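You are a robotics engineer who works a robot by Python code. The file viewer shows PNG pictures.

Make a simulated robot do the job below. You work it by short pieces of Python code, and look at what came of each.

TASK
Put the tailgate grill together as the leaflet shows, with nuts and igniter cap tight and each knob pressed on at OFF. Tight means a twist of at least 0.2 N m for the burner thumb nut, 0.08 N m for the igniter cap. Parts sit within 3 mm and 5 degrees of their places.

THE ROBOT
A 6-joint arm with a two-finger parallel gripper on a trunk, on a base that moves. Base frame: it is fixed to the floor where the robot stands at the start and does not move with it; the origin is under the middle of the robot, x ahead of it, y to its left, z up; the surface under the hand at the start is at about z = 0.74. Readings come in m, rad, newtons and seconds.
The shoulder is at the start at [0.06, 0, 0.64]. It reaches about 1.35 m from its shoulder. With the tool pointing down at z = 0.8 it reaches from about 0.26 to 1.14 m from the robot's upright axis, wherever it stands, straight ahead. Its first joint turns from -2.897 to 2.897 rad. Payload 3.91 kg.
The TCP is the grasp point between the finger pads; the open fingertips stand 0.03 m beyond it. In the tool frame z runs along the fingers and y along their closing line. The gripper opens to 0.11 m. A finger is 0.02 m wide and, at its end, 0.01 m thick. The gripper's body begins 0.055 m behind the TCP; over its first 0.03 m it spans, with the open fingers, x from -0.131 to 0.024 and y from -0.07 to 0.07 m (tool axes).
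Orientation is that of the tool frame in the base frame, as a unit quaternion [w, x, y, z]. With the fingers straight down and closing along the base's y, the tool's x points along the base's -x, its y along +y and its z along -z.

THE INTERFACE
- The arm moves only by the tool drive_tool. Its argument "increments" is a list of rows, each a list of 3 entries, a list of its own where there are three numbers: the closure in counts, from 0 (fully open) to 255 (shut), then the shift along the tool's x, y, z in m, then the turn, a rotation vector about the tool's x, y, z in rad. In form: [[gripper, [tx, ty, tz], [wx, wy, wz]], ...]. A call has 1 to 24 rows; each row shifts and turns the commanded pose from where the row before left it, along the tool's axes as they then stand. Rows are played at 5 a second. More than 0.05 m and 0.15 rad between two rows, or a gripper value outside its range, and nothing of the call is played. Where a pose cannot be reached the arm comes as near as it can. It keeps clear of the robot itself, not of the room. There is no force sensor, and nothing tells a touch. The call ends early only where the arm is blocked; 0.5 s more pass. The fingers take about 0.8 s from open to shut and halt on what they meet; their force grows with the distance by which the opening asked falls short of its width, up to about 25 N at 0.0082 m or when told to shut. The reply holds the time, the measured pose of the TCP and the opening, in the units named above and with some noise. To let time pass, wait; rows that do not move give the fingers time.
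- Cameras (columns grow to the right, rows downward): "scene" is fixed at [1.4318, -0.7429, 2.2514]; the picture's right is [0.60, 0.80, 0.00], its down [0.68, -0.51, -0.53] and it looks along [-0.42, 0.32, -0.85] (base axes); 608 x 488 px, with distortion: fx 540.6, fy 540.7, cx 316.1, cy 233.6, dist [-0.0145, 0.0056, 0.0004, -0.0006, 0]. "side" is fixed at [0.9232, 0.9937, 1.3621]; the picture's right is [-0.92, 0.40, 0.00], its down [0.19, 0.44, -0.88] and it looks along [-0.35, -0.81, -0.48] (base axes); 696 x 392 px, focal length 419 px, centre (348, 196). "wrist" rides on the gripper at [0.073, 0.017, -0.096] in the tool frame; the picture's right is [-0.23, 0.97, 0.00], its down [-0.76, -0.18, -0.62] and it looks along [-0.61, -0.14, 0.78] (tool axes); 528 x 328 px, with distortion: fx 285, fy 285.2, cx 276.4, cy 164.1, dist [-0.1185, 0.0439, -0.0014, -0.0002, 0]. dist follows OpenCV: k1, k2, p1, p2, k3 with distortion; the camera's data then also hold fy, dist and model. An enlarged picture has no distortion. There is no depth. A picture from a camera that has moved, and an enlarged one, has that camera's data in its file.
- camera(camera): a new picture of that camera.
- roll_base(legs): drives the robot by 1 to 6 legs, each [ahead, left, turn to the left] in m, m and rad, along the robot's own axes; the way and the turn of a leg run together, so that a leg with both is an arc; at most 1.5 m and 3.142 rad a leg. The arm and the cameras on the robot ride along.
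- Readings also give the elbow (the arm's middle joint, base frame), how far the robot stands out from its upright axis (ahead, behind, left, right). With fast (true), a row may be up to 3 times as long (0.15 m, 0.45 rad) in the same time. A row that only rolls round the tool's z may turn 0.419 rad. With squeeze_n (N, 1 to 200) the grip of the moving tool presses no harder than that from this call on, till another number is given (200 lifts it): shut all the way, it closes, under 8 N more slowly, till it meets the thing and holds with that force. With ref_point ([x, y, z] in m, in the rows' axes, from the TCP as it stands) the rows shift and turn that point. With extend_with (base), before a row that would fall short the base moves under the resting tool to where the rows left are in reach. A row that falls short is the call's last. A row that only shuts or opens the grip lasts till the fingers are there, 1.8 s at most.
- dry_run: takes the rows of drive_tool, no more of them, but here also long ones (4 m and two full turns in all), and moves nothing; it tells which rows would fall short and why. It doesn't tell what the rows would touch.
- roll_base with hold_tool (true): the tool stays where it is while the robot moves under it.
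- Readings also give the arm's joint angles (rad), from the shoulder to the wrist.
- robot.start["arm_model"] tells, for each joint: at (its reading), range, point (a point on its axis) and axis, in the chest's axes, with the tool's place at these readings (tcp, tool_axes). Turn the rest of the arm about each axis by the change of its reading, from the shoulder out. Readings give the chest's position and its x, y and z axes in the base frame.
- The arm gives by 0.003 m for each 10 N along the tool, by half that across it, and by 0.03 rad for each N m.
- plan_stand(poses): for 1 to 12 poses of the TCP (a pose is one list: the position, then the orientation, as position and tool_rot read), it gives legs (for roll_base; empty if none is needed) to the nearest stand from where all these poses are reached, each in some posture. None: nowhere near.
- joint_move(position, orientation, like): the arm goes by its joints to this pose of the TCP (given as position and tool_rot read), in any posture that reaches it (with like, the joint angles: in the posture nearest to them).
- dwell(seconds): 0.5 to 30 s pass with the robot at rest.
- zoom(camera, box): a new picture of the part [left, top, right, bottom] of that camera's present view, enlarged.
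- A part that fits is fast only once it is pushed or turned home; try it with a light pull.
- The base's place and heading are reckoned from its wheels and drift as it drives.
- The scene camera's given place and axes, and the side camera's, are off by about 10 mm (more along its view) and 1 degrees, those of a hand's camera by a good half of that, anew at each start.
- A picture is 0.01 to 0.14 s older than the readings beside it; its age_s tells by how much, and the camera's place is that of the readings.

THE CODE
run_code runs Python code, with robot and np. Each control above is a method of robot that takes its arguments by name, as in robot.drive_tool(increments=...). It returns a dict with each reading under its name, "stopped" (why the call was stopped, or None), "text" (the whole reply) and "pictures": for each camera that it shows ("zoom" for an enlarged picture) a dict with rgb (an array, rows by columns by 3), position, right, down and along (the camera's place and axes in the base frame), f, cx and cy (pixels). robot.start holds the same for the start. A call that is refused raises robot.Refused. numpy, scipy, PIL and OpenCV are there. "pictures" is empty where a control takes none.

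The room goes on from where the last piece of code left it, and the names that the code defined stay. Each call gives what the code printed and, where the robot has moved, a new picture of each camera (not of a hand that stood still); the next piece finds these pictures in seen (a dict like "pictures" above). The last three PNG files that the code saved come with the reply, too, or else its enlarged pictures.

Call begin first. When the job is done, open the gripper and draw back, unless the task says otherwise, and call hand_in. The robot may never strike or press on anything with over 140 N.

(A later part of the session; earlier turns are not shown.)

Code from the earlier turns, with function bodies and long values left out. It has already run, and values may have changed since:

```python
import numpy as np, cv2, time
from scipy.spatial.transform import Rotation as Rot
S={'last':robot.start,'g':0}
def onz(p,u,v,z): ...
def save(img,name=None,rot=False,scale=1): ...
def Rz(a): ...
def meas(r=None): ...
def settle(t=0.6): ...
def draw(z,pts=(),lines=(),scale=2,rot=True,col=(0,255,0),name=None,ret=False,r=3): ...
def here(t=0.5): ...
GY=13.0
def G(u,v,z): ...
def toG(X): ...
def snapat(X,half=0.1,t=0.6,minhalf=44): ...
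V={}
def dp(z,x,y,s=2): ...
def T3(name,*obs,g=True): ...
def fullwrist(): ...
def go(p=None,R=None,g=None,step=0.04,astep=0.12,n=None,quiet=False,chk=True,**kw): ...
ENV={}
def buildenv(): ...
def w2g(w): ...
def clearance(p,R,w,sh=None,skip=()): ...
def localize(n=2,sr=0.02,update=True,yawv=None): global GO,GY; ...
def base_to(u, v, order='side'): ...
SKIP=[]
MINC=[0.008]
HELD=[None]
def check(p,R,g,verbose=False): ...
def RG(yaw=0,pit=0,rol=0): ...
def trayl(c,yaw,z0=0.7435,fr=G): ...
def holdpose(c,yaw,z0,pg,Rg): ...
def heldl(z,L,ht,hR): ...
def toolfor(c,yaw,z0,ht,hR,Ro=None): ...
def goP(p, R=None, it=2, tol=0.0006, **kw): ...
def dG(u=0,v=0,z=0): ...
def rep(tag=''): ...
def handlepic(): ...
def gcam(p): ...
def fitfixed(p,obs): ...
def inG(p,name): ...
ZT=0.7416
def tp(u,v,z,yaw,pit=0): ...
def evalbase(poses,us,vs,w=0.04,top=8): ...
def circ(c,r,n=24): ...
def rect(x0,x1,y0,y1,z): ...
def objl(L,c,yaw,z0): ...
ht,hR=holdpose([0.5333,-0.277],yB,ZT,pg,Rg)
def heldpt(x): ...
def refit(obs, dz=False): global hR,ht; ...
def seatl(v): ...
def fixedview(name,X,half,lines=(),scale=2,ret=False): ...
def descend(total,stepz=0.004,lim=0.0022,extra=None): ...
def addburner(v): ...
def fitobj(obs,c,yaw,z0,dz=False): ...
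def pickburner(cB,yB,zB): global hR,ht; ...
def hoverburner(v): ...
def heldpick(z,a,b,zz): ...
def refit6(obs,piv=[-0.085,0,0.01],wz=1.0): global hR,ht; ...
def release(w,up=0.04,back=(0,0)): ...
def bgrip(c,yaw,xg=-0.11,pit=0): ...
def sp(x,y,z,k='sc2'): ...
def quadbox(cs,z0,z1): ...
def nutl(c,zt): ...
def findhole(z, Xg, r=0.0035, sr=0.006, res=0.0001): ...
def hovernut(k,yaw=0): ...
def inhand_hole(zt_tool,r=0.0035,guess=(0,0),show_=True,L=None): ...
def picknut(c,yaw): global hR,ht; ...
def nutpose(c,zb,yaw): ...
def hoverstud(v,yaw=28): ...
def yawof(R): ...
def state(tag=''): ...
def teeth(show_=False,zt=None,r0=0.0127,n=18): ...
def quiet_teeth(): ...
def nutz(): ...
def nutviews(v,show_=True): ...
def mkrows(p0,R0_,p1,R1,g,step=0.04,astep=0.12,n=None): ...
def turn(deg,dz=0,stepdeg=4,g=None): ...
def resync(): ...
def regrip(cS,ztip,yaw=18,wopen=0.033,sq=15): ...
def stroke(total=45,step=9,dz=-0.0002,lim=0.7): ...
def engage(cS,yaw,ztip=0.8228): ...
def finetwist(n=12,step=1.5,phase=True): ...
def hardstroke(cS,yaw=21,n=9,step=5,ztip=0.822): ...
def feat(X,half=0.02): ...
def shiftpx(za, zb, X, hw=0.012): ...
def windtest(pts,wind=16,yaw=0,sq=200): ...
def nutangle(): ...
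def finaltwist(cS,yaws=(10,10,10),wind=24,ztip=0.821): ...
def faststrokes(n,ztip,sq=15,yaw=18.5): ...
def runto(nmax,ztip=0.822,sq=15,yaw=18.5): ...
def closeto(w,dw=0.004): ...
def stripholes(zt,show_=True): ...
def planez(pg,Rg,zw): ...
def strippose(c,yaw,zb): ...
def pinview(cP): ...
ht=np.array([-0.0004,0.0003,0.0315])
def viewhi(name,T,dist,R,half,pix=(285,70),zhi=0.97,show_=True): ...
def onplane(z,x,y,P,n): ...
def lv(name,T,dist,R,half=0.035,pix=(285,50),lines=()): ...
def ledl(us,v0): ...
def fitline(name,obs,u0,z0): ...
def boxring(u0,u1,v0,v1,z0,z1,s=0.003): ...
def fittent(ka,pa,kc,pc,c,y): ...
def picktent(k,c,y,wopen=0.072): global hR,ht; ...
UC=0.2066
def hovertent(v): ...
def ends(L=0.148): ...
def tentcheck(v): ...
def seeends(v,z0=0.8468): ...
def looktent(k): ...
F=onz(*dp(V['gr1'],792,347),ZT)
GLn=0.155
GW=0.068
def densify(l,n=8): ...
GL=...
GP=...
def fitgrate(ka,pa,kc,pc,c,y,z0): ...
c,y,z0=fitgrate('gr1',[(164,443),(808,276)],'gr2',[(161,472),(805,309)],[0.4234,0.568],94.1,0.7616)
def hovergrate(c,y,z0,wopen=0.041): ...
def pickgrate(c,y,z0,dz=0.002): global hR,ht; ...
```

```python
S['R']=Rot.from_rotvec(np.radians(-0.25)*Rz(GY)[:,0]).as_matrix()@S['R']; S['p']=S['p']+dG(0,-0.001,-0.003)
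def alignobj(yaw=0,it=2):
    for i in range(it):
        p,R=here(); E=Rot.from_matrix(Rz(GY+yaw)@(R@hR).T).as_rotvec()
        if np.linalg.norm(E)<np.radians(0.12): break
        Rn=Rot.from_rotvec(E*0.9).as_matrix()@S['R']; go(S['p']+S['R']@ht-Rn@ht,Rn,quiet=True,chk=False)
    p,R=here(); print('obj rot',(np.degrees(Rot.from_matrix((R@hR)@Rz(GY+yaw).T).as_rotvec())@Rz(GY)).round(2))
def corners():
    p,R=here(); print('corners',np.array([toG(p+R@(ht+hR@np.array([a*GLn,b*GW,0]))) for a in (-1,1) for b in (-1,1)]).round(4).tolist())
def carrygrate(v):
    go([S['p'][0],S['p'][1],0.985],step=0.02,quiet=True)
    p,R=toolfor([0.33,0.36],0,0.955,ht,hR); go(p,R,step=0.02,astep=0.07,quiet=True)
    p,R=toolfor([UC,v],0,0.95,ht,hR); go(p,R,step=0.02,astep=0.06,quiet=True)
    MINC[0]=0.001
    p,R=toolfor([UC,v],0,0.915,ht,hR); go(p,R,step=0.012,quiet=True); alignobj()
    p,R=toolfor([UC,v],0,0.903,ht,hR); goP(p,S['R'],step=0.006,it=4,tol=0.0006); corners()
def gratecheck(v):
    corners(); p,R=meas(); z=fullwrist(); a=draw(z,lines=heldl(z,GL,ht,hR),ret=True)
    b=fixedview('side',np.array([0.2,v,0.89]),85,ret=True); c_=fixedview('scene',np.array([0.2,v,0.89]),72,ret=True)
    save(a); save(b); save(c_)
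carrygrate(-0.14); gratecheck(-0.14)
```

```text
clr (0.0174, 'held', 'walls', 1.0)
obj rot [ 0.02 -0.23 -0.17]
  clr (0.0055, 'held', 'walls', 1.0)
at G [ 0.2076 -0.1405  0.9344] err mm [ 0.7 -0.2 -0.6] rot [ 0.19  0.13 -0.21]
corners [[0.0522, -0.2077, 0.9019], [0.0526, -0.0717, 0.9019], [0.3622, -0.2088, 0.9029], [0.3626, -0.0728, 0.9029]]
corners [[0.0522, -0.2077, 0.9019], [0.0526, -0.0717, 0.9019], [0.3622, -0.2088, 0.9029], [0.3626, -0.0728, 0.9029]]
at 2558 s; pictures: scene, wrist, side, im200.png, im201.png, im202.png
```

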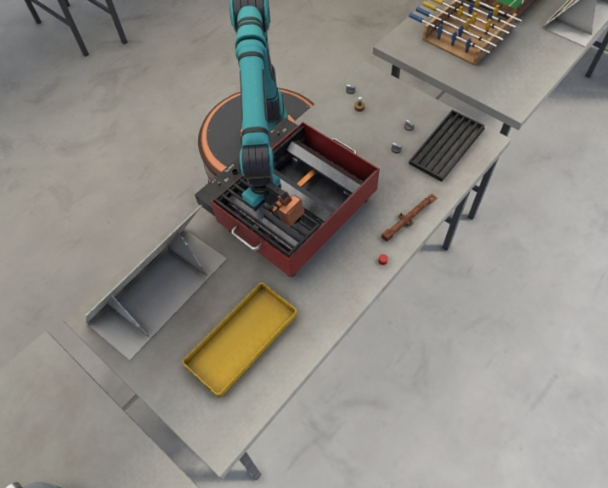

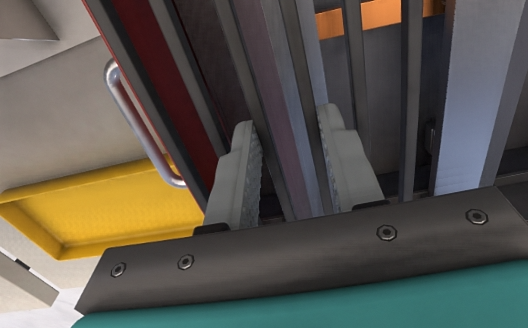

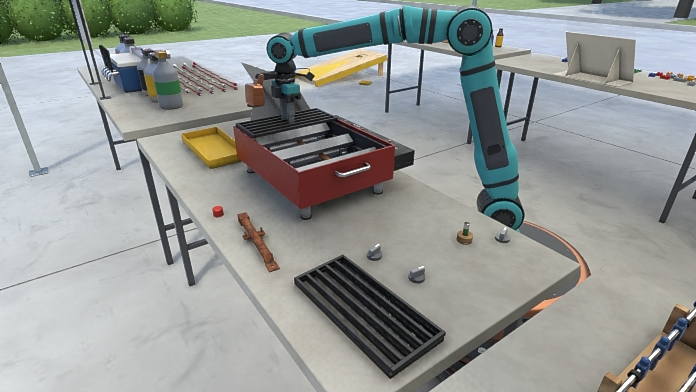

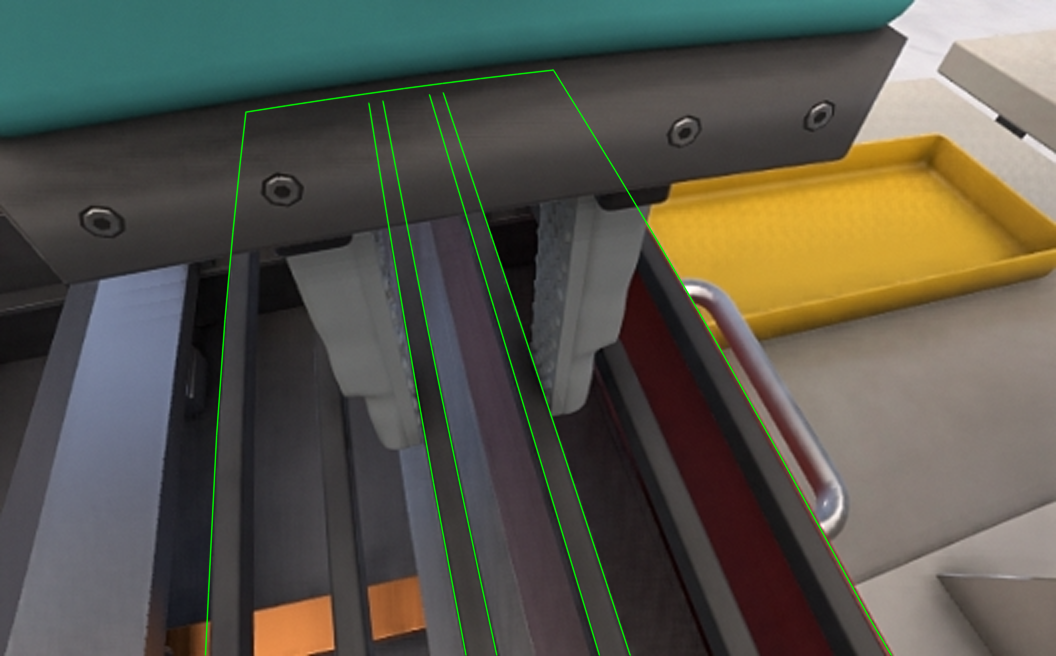

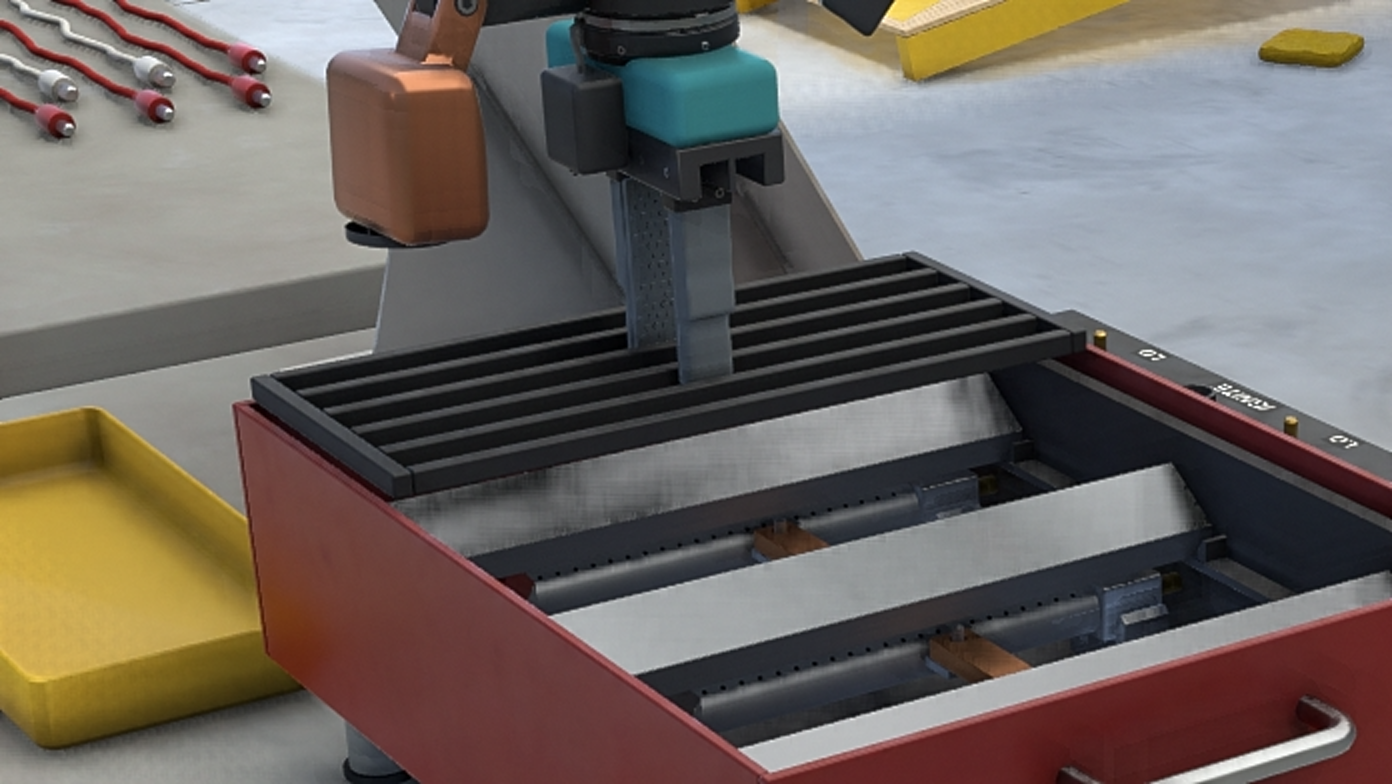

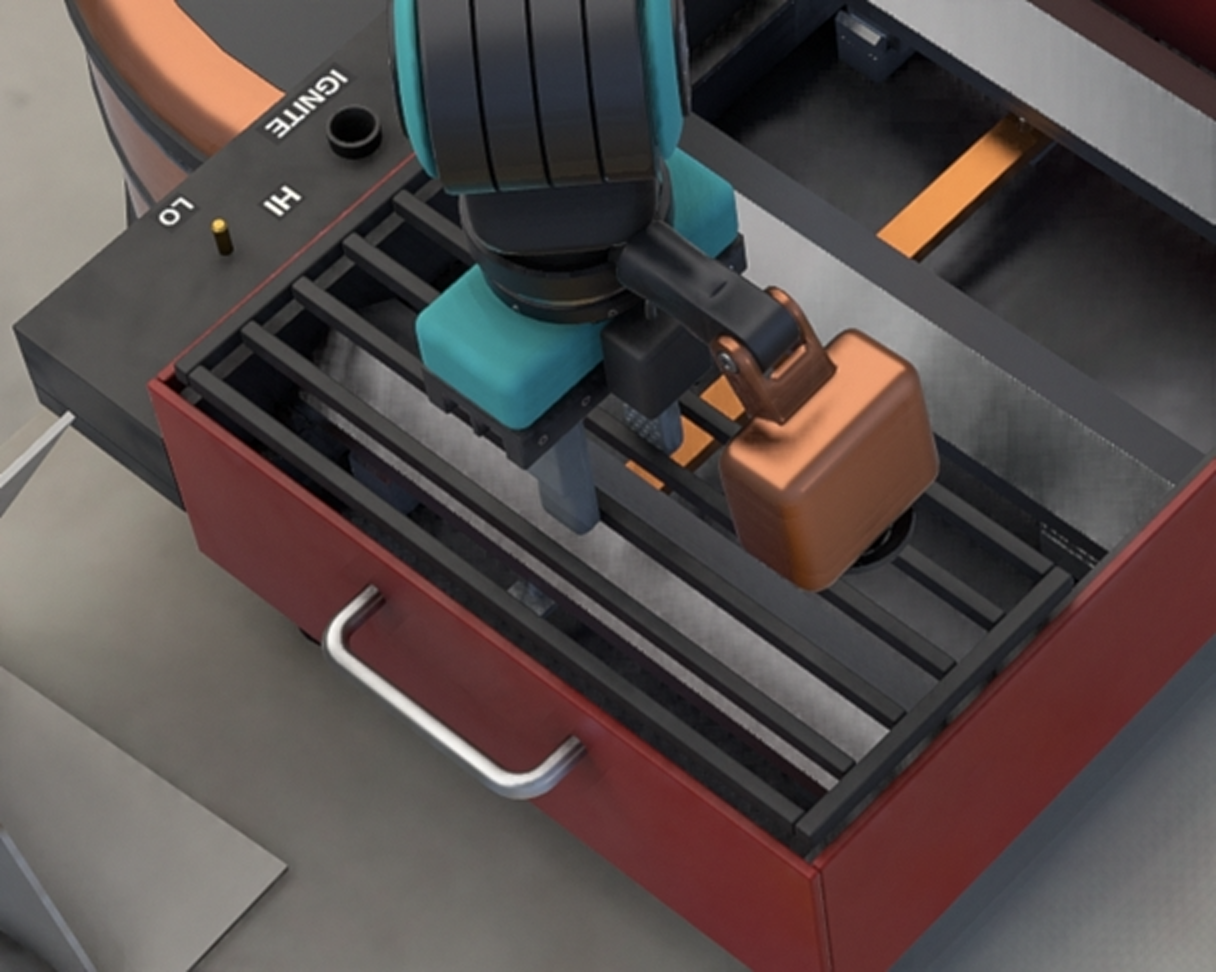

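```python
go(S['p']+dG(-0.0006,0.0003,0),Rz(0.3)@S['R'],quiet=True,chk=False); corners()
descend(0.018,0.002,lim=0.0025); gratecheck(-0.14)
```

```text
corners [[0.0521, -0.2088, 0.9005], [0.0515, -0.0728, 0.9007], [0.3621, -0.2074, 0.9011], [0.3615, -0.0714, 0.9014]]
  obj [ 0.2064 -0.1406  0.9   ] lag [-1.  -0.6 -1.7] rot [ 0.3   0.15 -0.09]
  obj [ 0.2058 -0.1402  0.899 ] lag [-1.6 -0.2 -0.7] rot [ 0.33  0.13 -0.06]
  obj [ 0.2066 -0.139   0.8972] lag [-0.8  1.  -0.5] rot [ 0.33  0.14 -0.02]
  obj [ 0.2063 -0.1398  0.8953] lag [-1.1  0.2 -0.4] rot [ 0.28  0.09 -0.05]
  obj [ 0.2062 -0.1402  0.8928] lag [-1.2 -0.2 -0.9] rot [ 0.28  0.16 -0.05]
  obj [ 0.2071 -0.1398  0.8907] lag [-0.3  0.2 -1. ] rot [ 0.26  0.17 -0.02]
  obj [ 0.2066 -0.1397  0.8898] lag [-0.8  0.3  0.1] rot [0.3  0.14 0.  ]
  contact
corners [[0.0521, -0.2087, 0.8894], [0.0512, -0.0727, 0.8895], [0.3621, -0.2067, 0.89], [0.3612, -0.0707, 0.8901]]
at 2568 s; pictures: scene, wrist, side, im203.png, im204.png, im205.png
```

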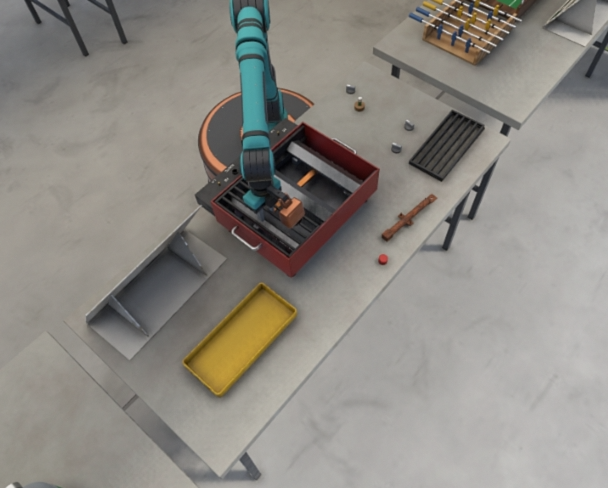

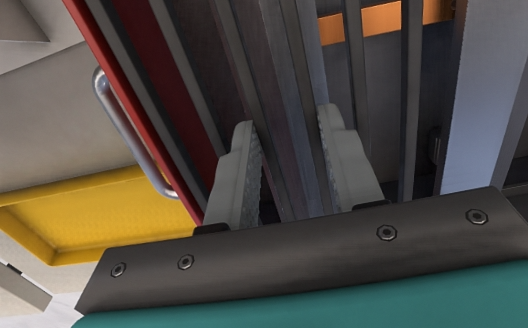

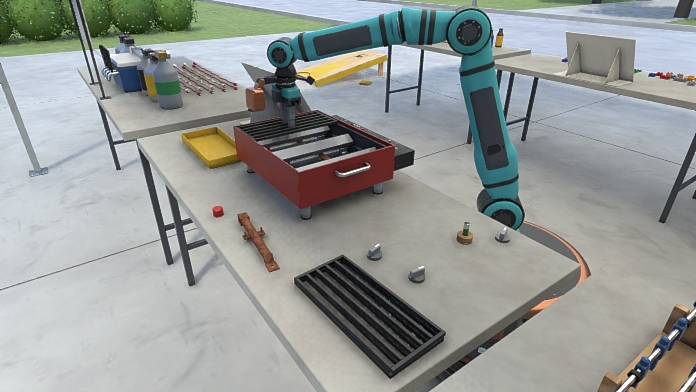

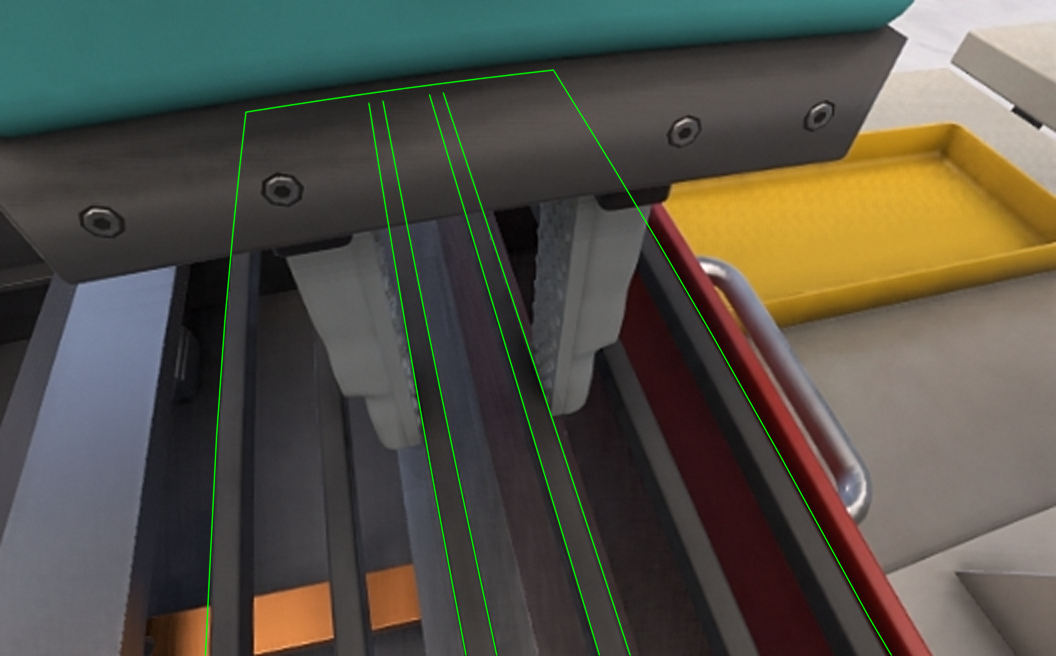

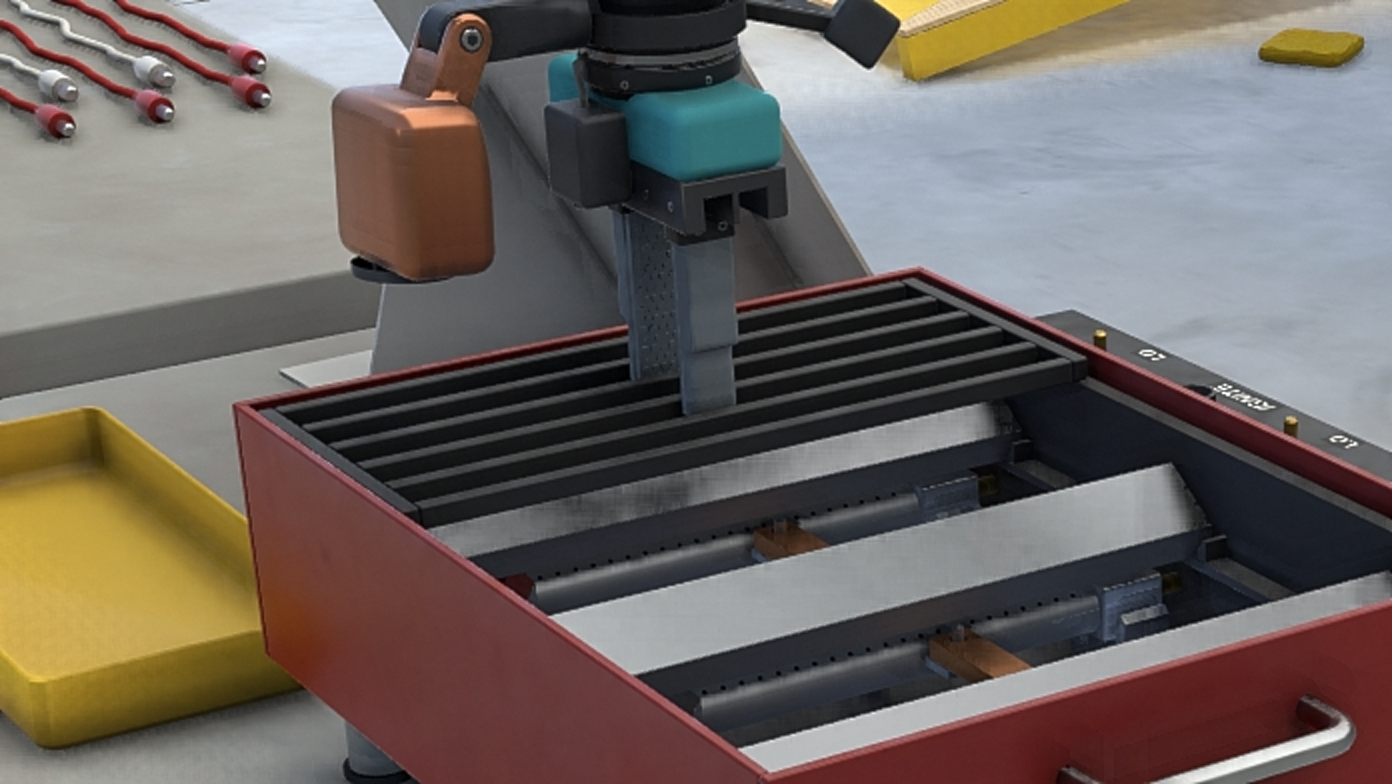

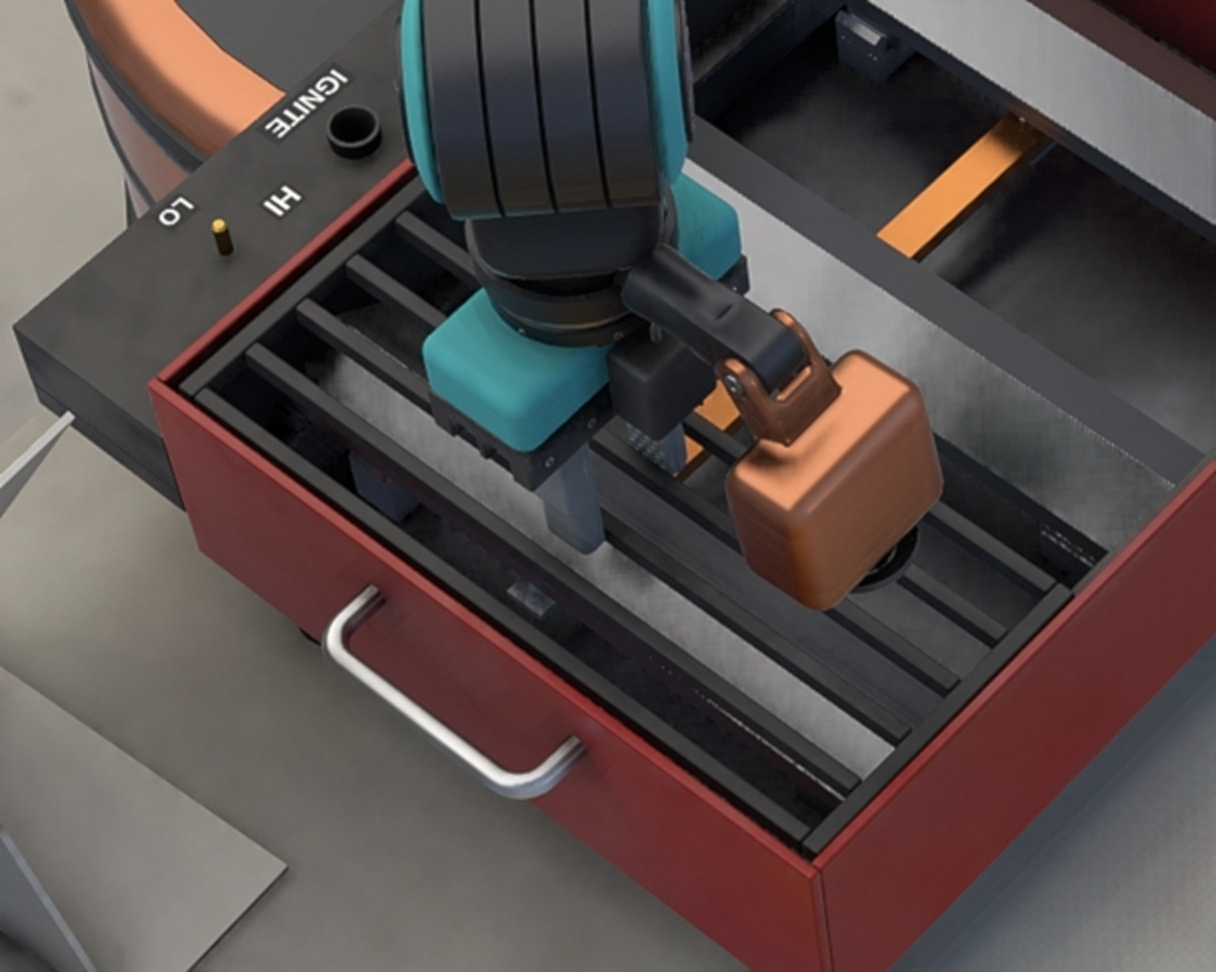

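```python
descend(0.0015,0.0015,lim=0.001); corners()
release(0.041,up=0.03); go(S['p']+dG(0,0,0.05),step=0.03,quiet=True,chk=False); MINC[0]=0.006
def seegrate(v):
    L=objl(GL[:1],[UC,v],0,0.889)
    go(g=w2g(0.1),quiet=True,chk=False)
    save(lv('ga',G(0.357,v,0.899),0.22,RG(0,-10),0.095,lines=L,pix=(285,45))); save(lv('gb',G(0.056,v,0.899),0.22,RG(0,-10),0.095,lines=L,pix=(285,45)))
seegrate(-0.14)
```

```text
obj [ 0.2067 -0.1397  0.8898] lag [-0.7  0.3  1.6] rot [0.26 0.15 0.07]
  contact
corners [[0.0521, -0.2087, 0.8894], [0.0513, -0.0727, 0.8895], [0.3621, -0.2068, 0.89], [0.3613, -0.0708, 0.8901]]
at 2579 s; pictures: scene, wrist, side, im206.png, im207.png
```

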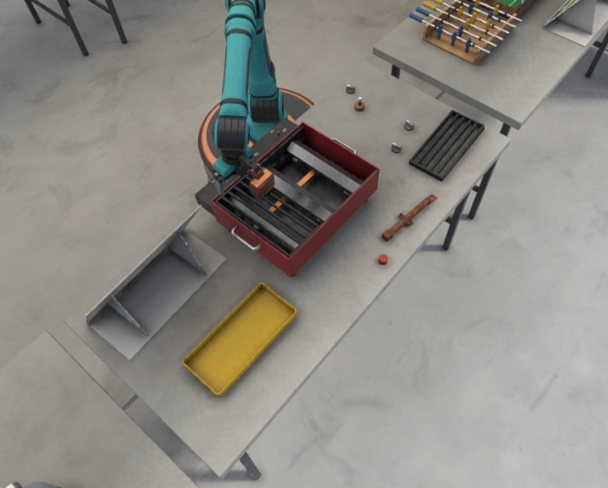

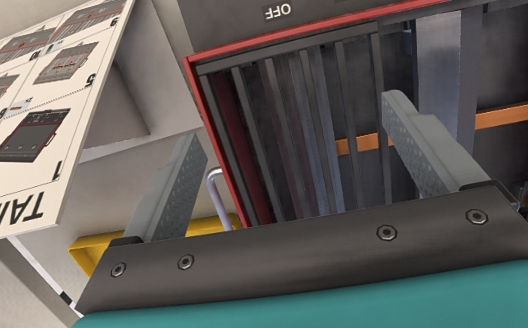

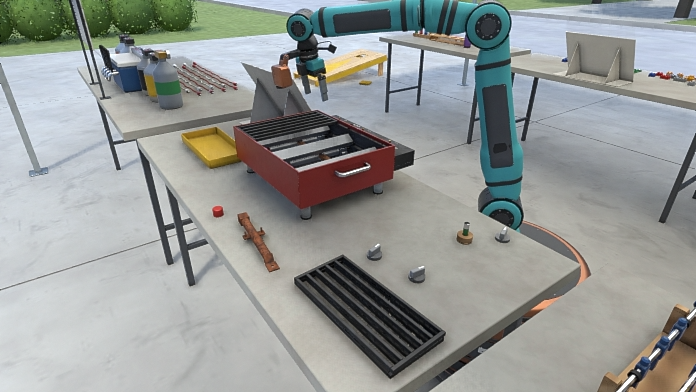

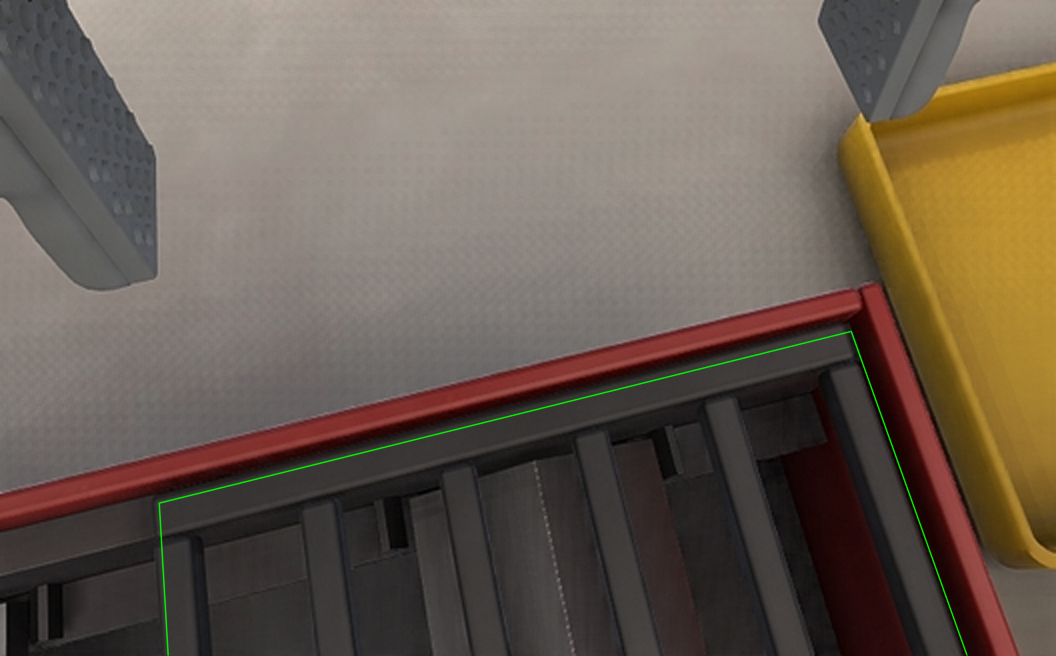

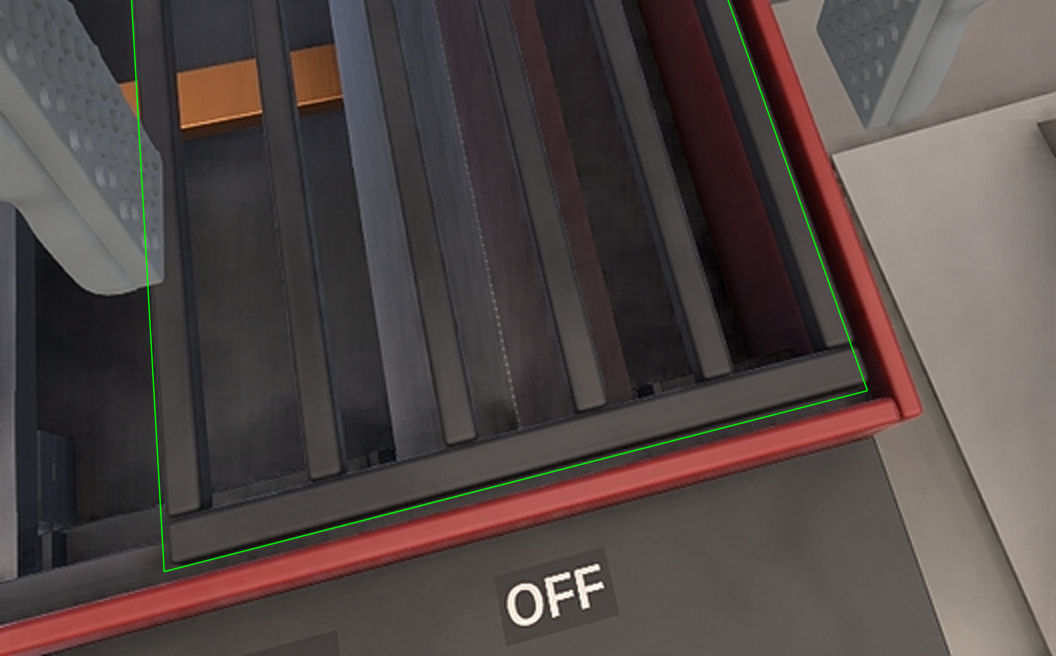

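```python
print('wall',toG(onz(*dp(V['ga'],861,312),0.8995)),toG(onz(*dp(V['gb'],897,398),0.8995)))
ENV['grateR']=np.array([UC,-0.14,0.889])+GP; buildenv()
def lookgrate(c,y,z0):
    L=objl(GL[:1],c,y,z0); d=np.array([np.cos(np.radians(y)),np.sin(np.radians(y))])*0.155
    go([S['p'][0],S['p'][1],1.0],RG(0,0),quiet=True); go(G(0.35,0.3,1.0),RG(60,0),quiet=True)
    save(lv('ta',G(*(c-d),z0+0.01),0.25,RG(94,-10),0.095,lines=L,pix=(285,45))); save(lv('tc',G(*(c+d),z0+0.01),0.25,RG(94,-10),0.095,lines=L,pix=(285,45)))
c=np.array([0.4245,0.5685]); y=93.5; z0=0.7516; lookgrate(c,y,z0)
```

```text
wall [ 0.3646 -0.2112  0.8995] [ 0.0488 -0.2131  0.8995]
at 2592 s; pictures: scene, wrist, side, im208.png, im209.png
```

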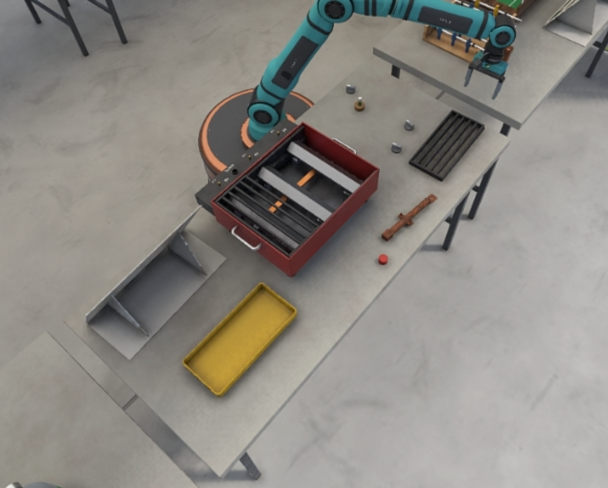

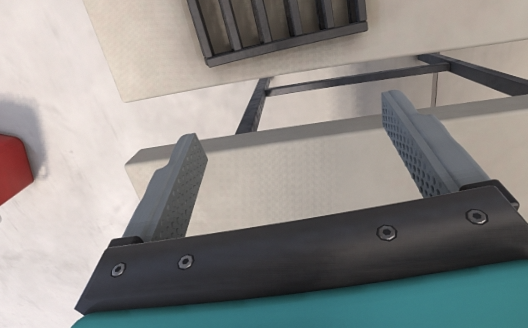

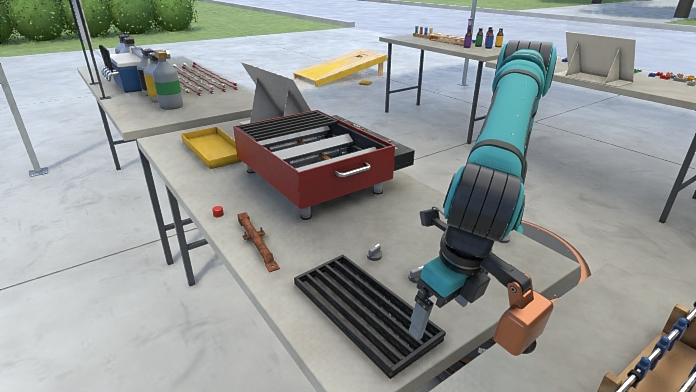

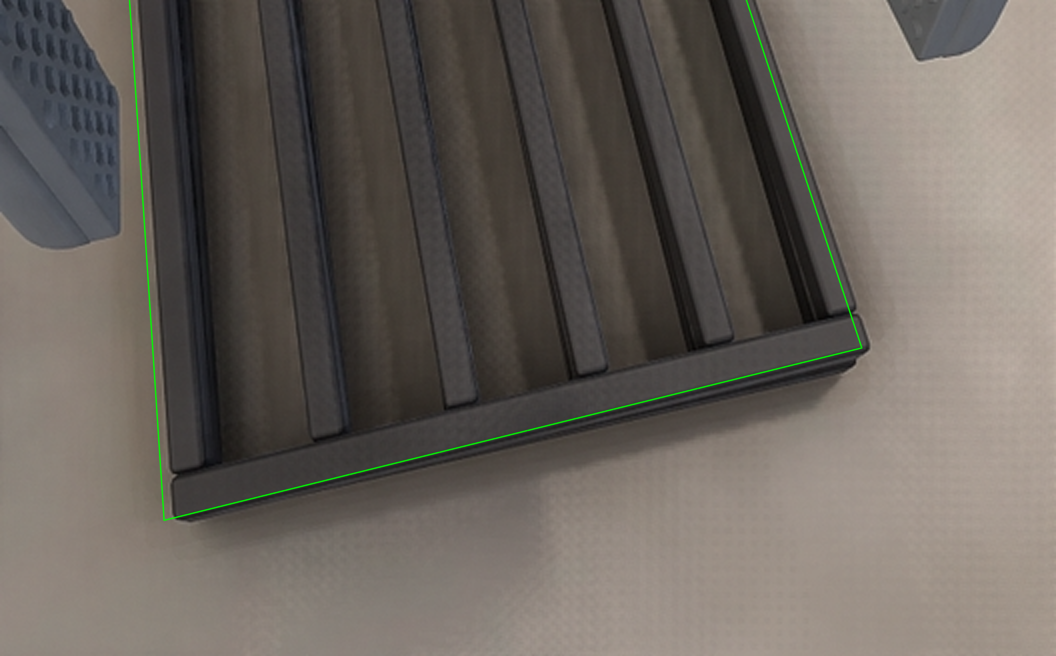

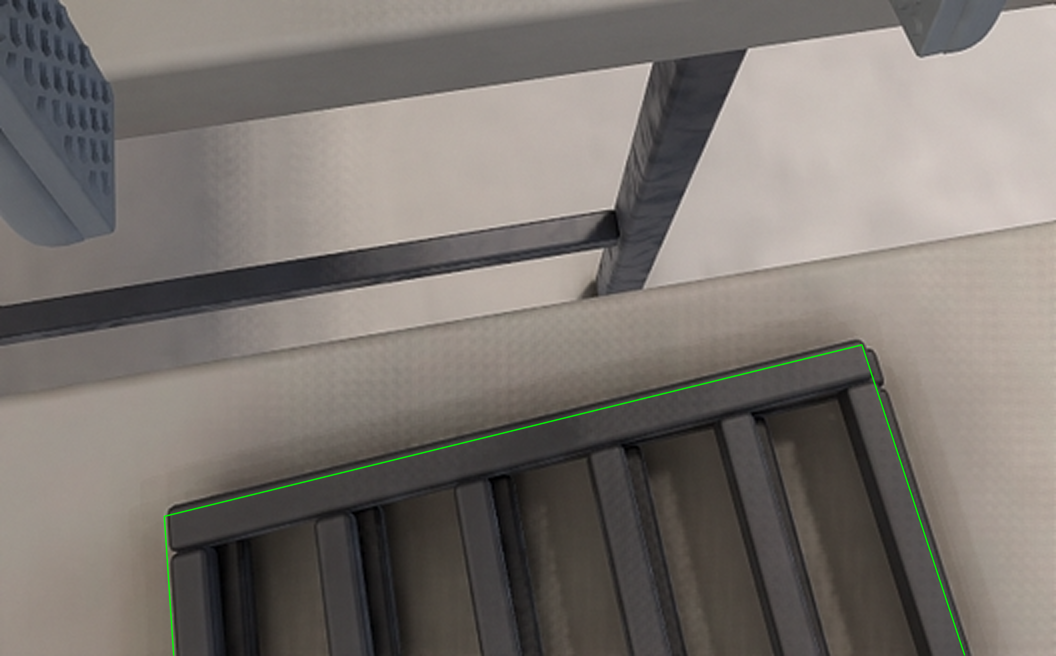

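```python
c,y,z0=fitgrate('ta',[(173,518),(871,349)],'tc',[(166,508),(862,339)],c,y,z0); print(c,y)
go(G(c[0],c[1],0.90),RG(y),g=w2g(0.041),quiet=True)
hovergrate(c,y,z0); pickgrate(c,y,z0)
```

```text
fit mm [1.13 0.41 0.  ] deg 0.15 res mm [ 0.14  0.24  0.64  1.2  -0.37 -1.08 -0.42 -0.37]
[np.float64(0.425634992990278), np.float64(0.5689053242097328)] 93.64752808362309
at G [0.426  0.5691 0.8071] err mm [0.1 0.1 0.5] rot [-0.12 -0.06 -0.09]
0.0408
at G [0.4261 0.5686 0.7873] err mm [ 0.2 -0.3 -0.3] rot [-0.19 -0.06 -0.1 ]
at G [0.4263 0.5698 0.7836] err mm [0.3 0.9 0. ] rot [-0.12 -0.06 -0.08]
gripped G [0.4262 0.5697 0.7837] lag mm [ 1.2  0.5 -0.3] rot [-0.13  0.11 -0.15] w 0.0331
ht [ 0.7111  0.5657 32.0963] rel [-0.13  0.14  0.15]
 yaw 93.6 tip [0.4261 0.5694 0.7752] lag [ 1.2  0.3 -0.9] rot [-0.23  0.12 -0.07] w 0.0002 j7 -1.37
at 2611 s; pictures: scene, wrist, side, im210.png, im211.png, im212.png
```

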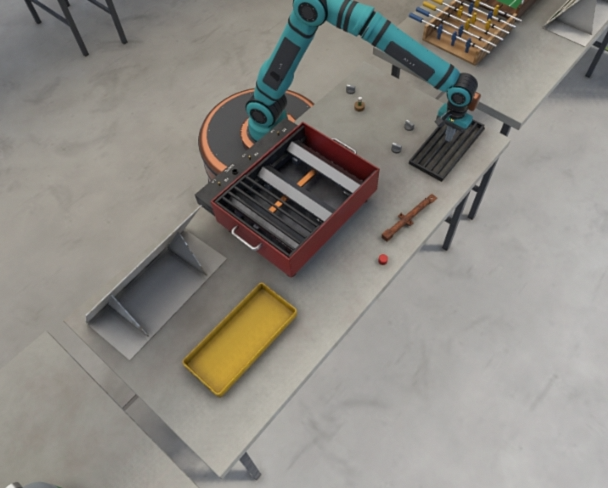

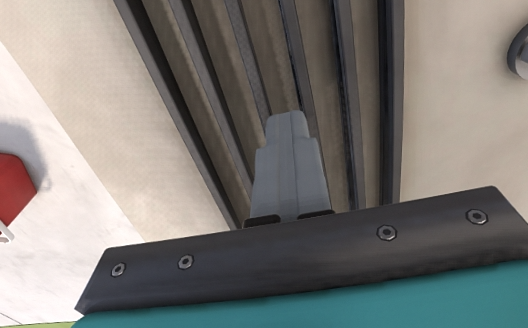

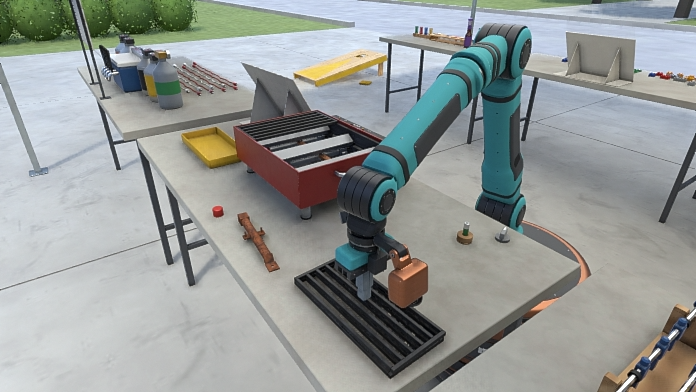

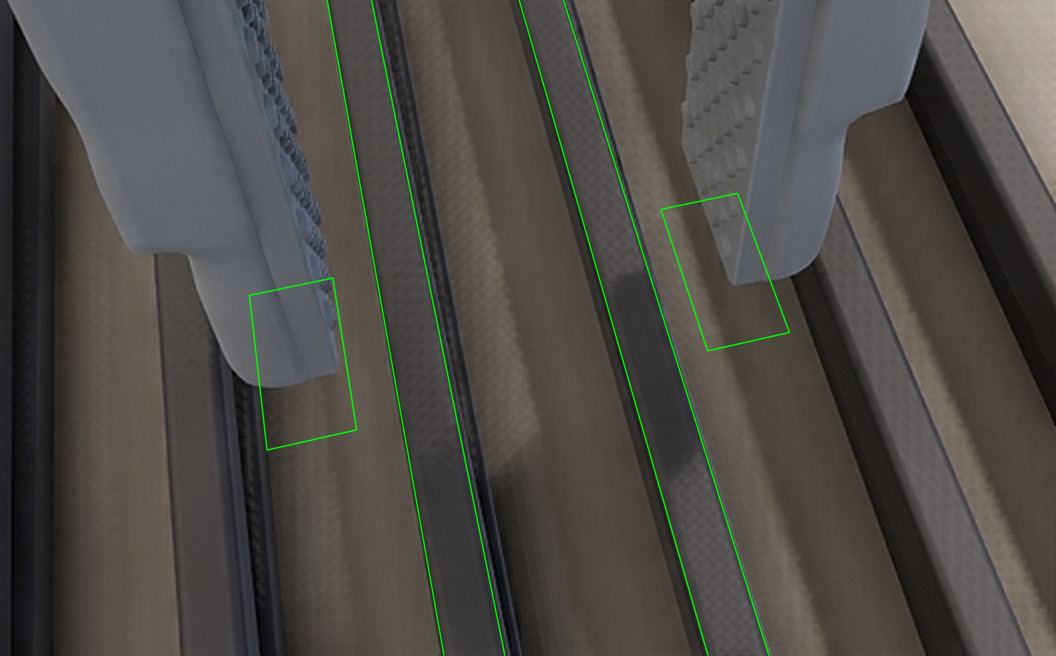

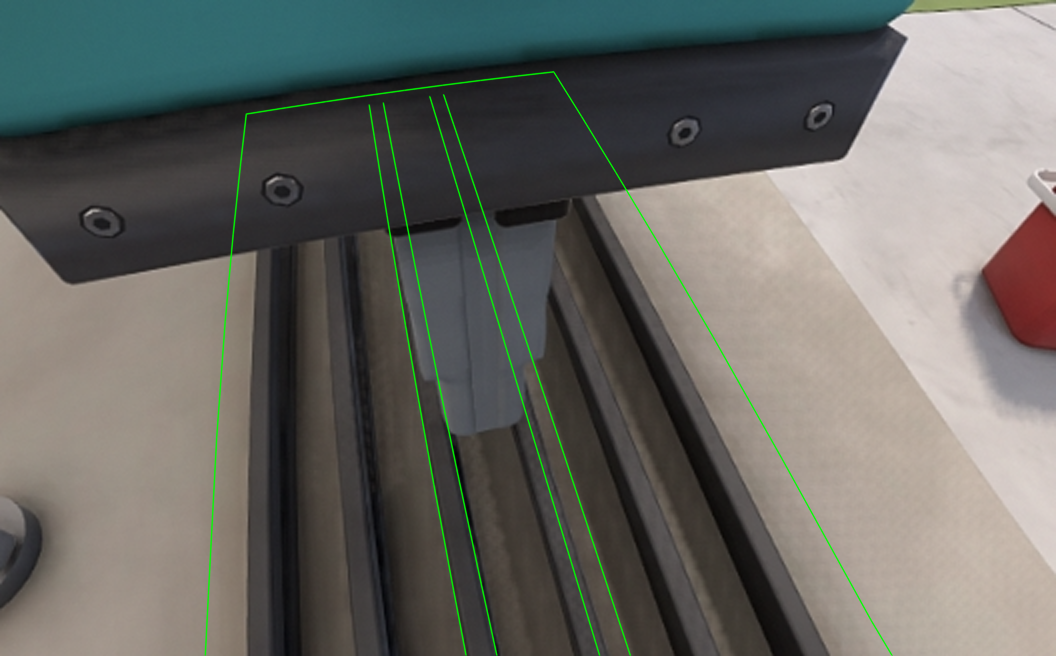

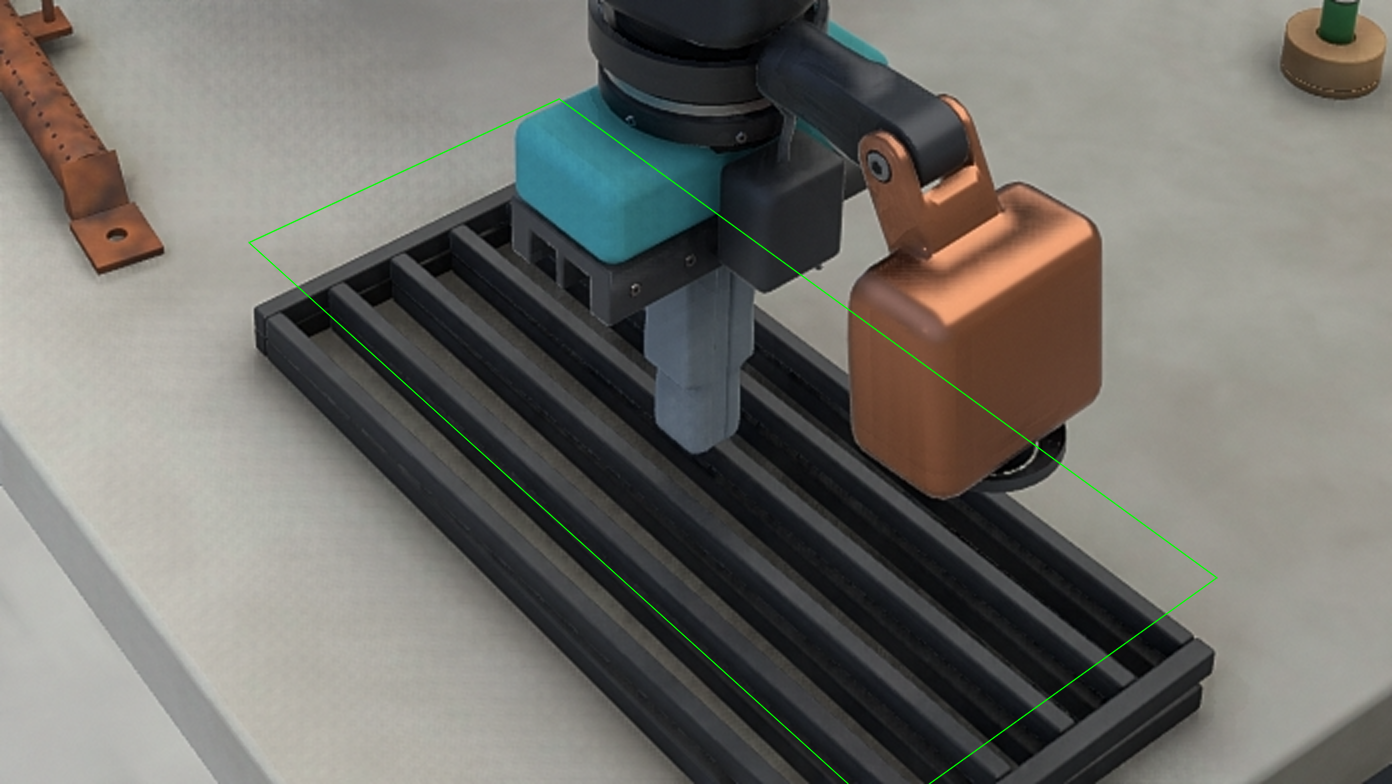

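```python
HELD[0]=None
go(S['p']+dG(0,0,0.03),g=w2g(0.1),step=0.015,quiet=True,chk=False)
L=objl(GL[:1],c,y,z0); d=np.array([np.cos(np.radians(y)),np.sin(np.radians(y))])*0.155
save(lv('tc',G(*(c+d),z0+0.01),0.25,RG(94,-10),0.095,lines=L,pix=(285,45))); save(lv('ta',G(*(c-d),z0+0.01),0.25,RG(94,-10),0.095,lines=L,pix=(285,45)))
save(lv('tb',G(*(c-d),z0+0.005),0.22,RG(94,25),0.095,lines=L,pix=(285,60)))
```

```text
at 2624 s; pictures: scene, wrist, side, im213.png, im214.png, im215.png
```

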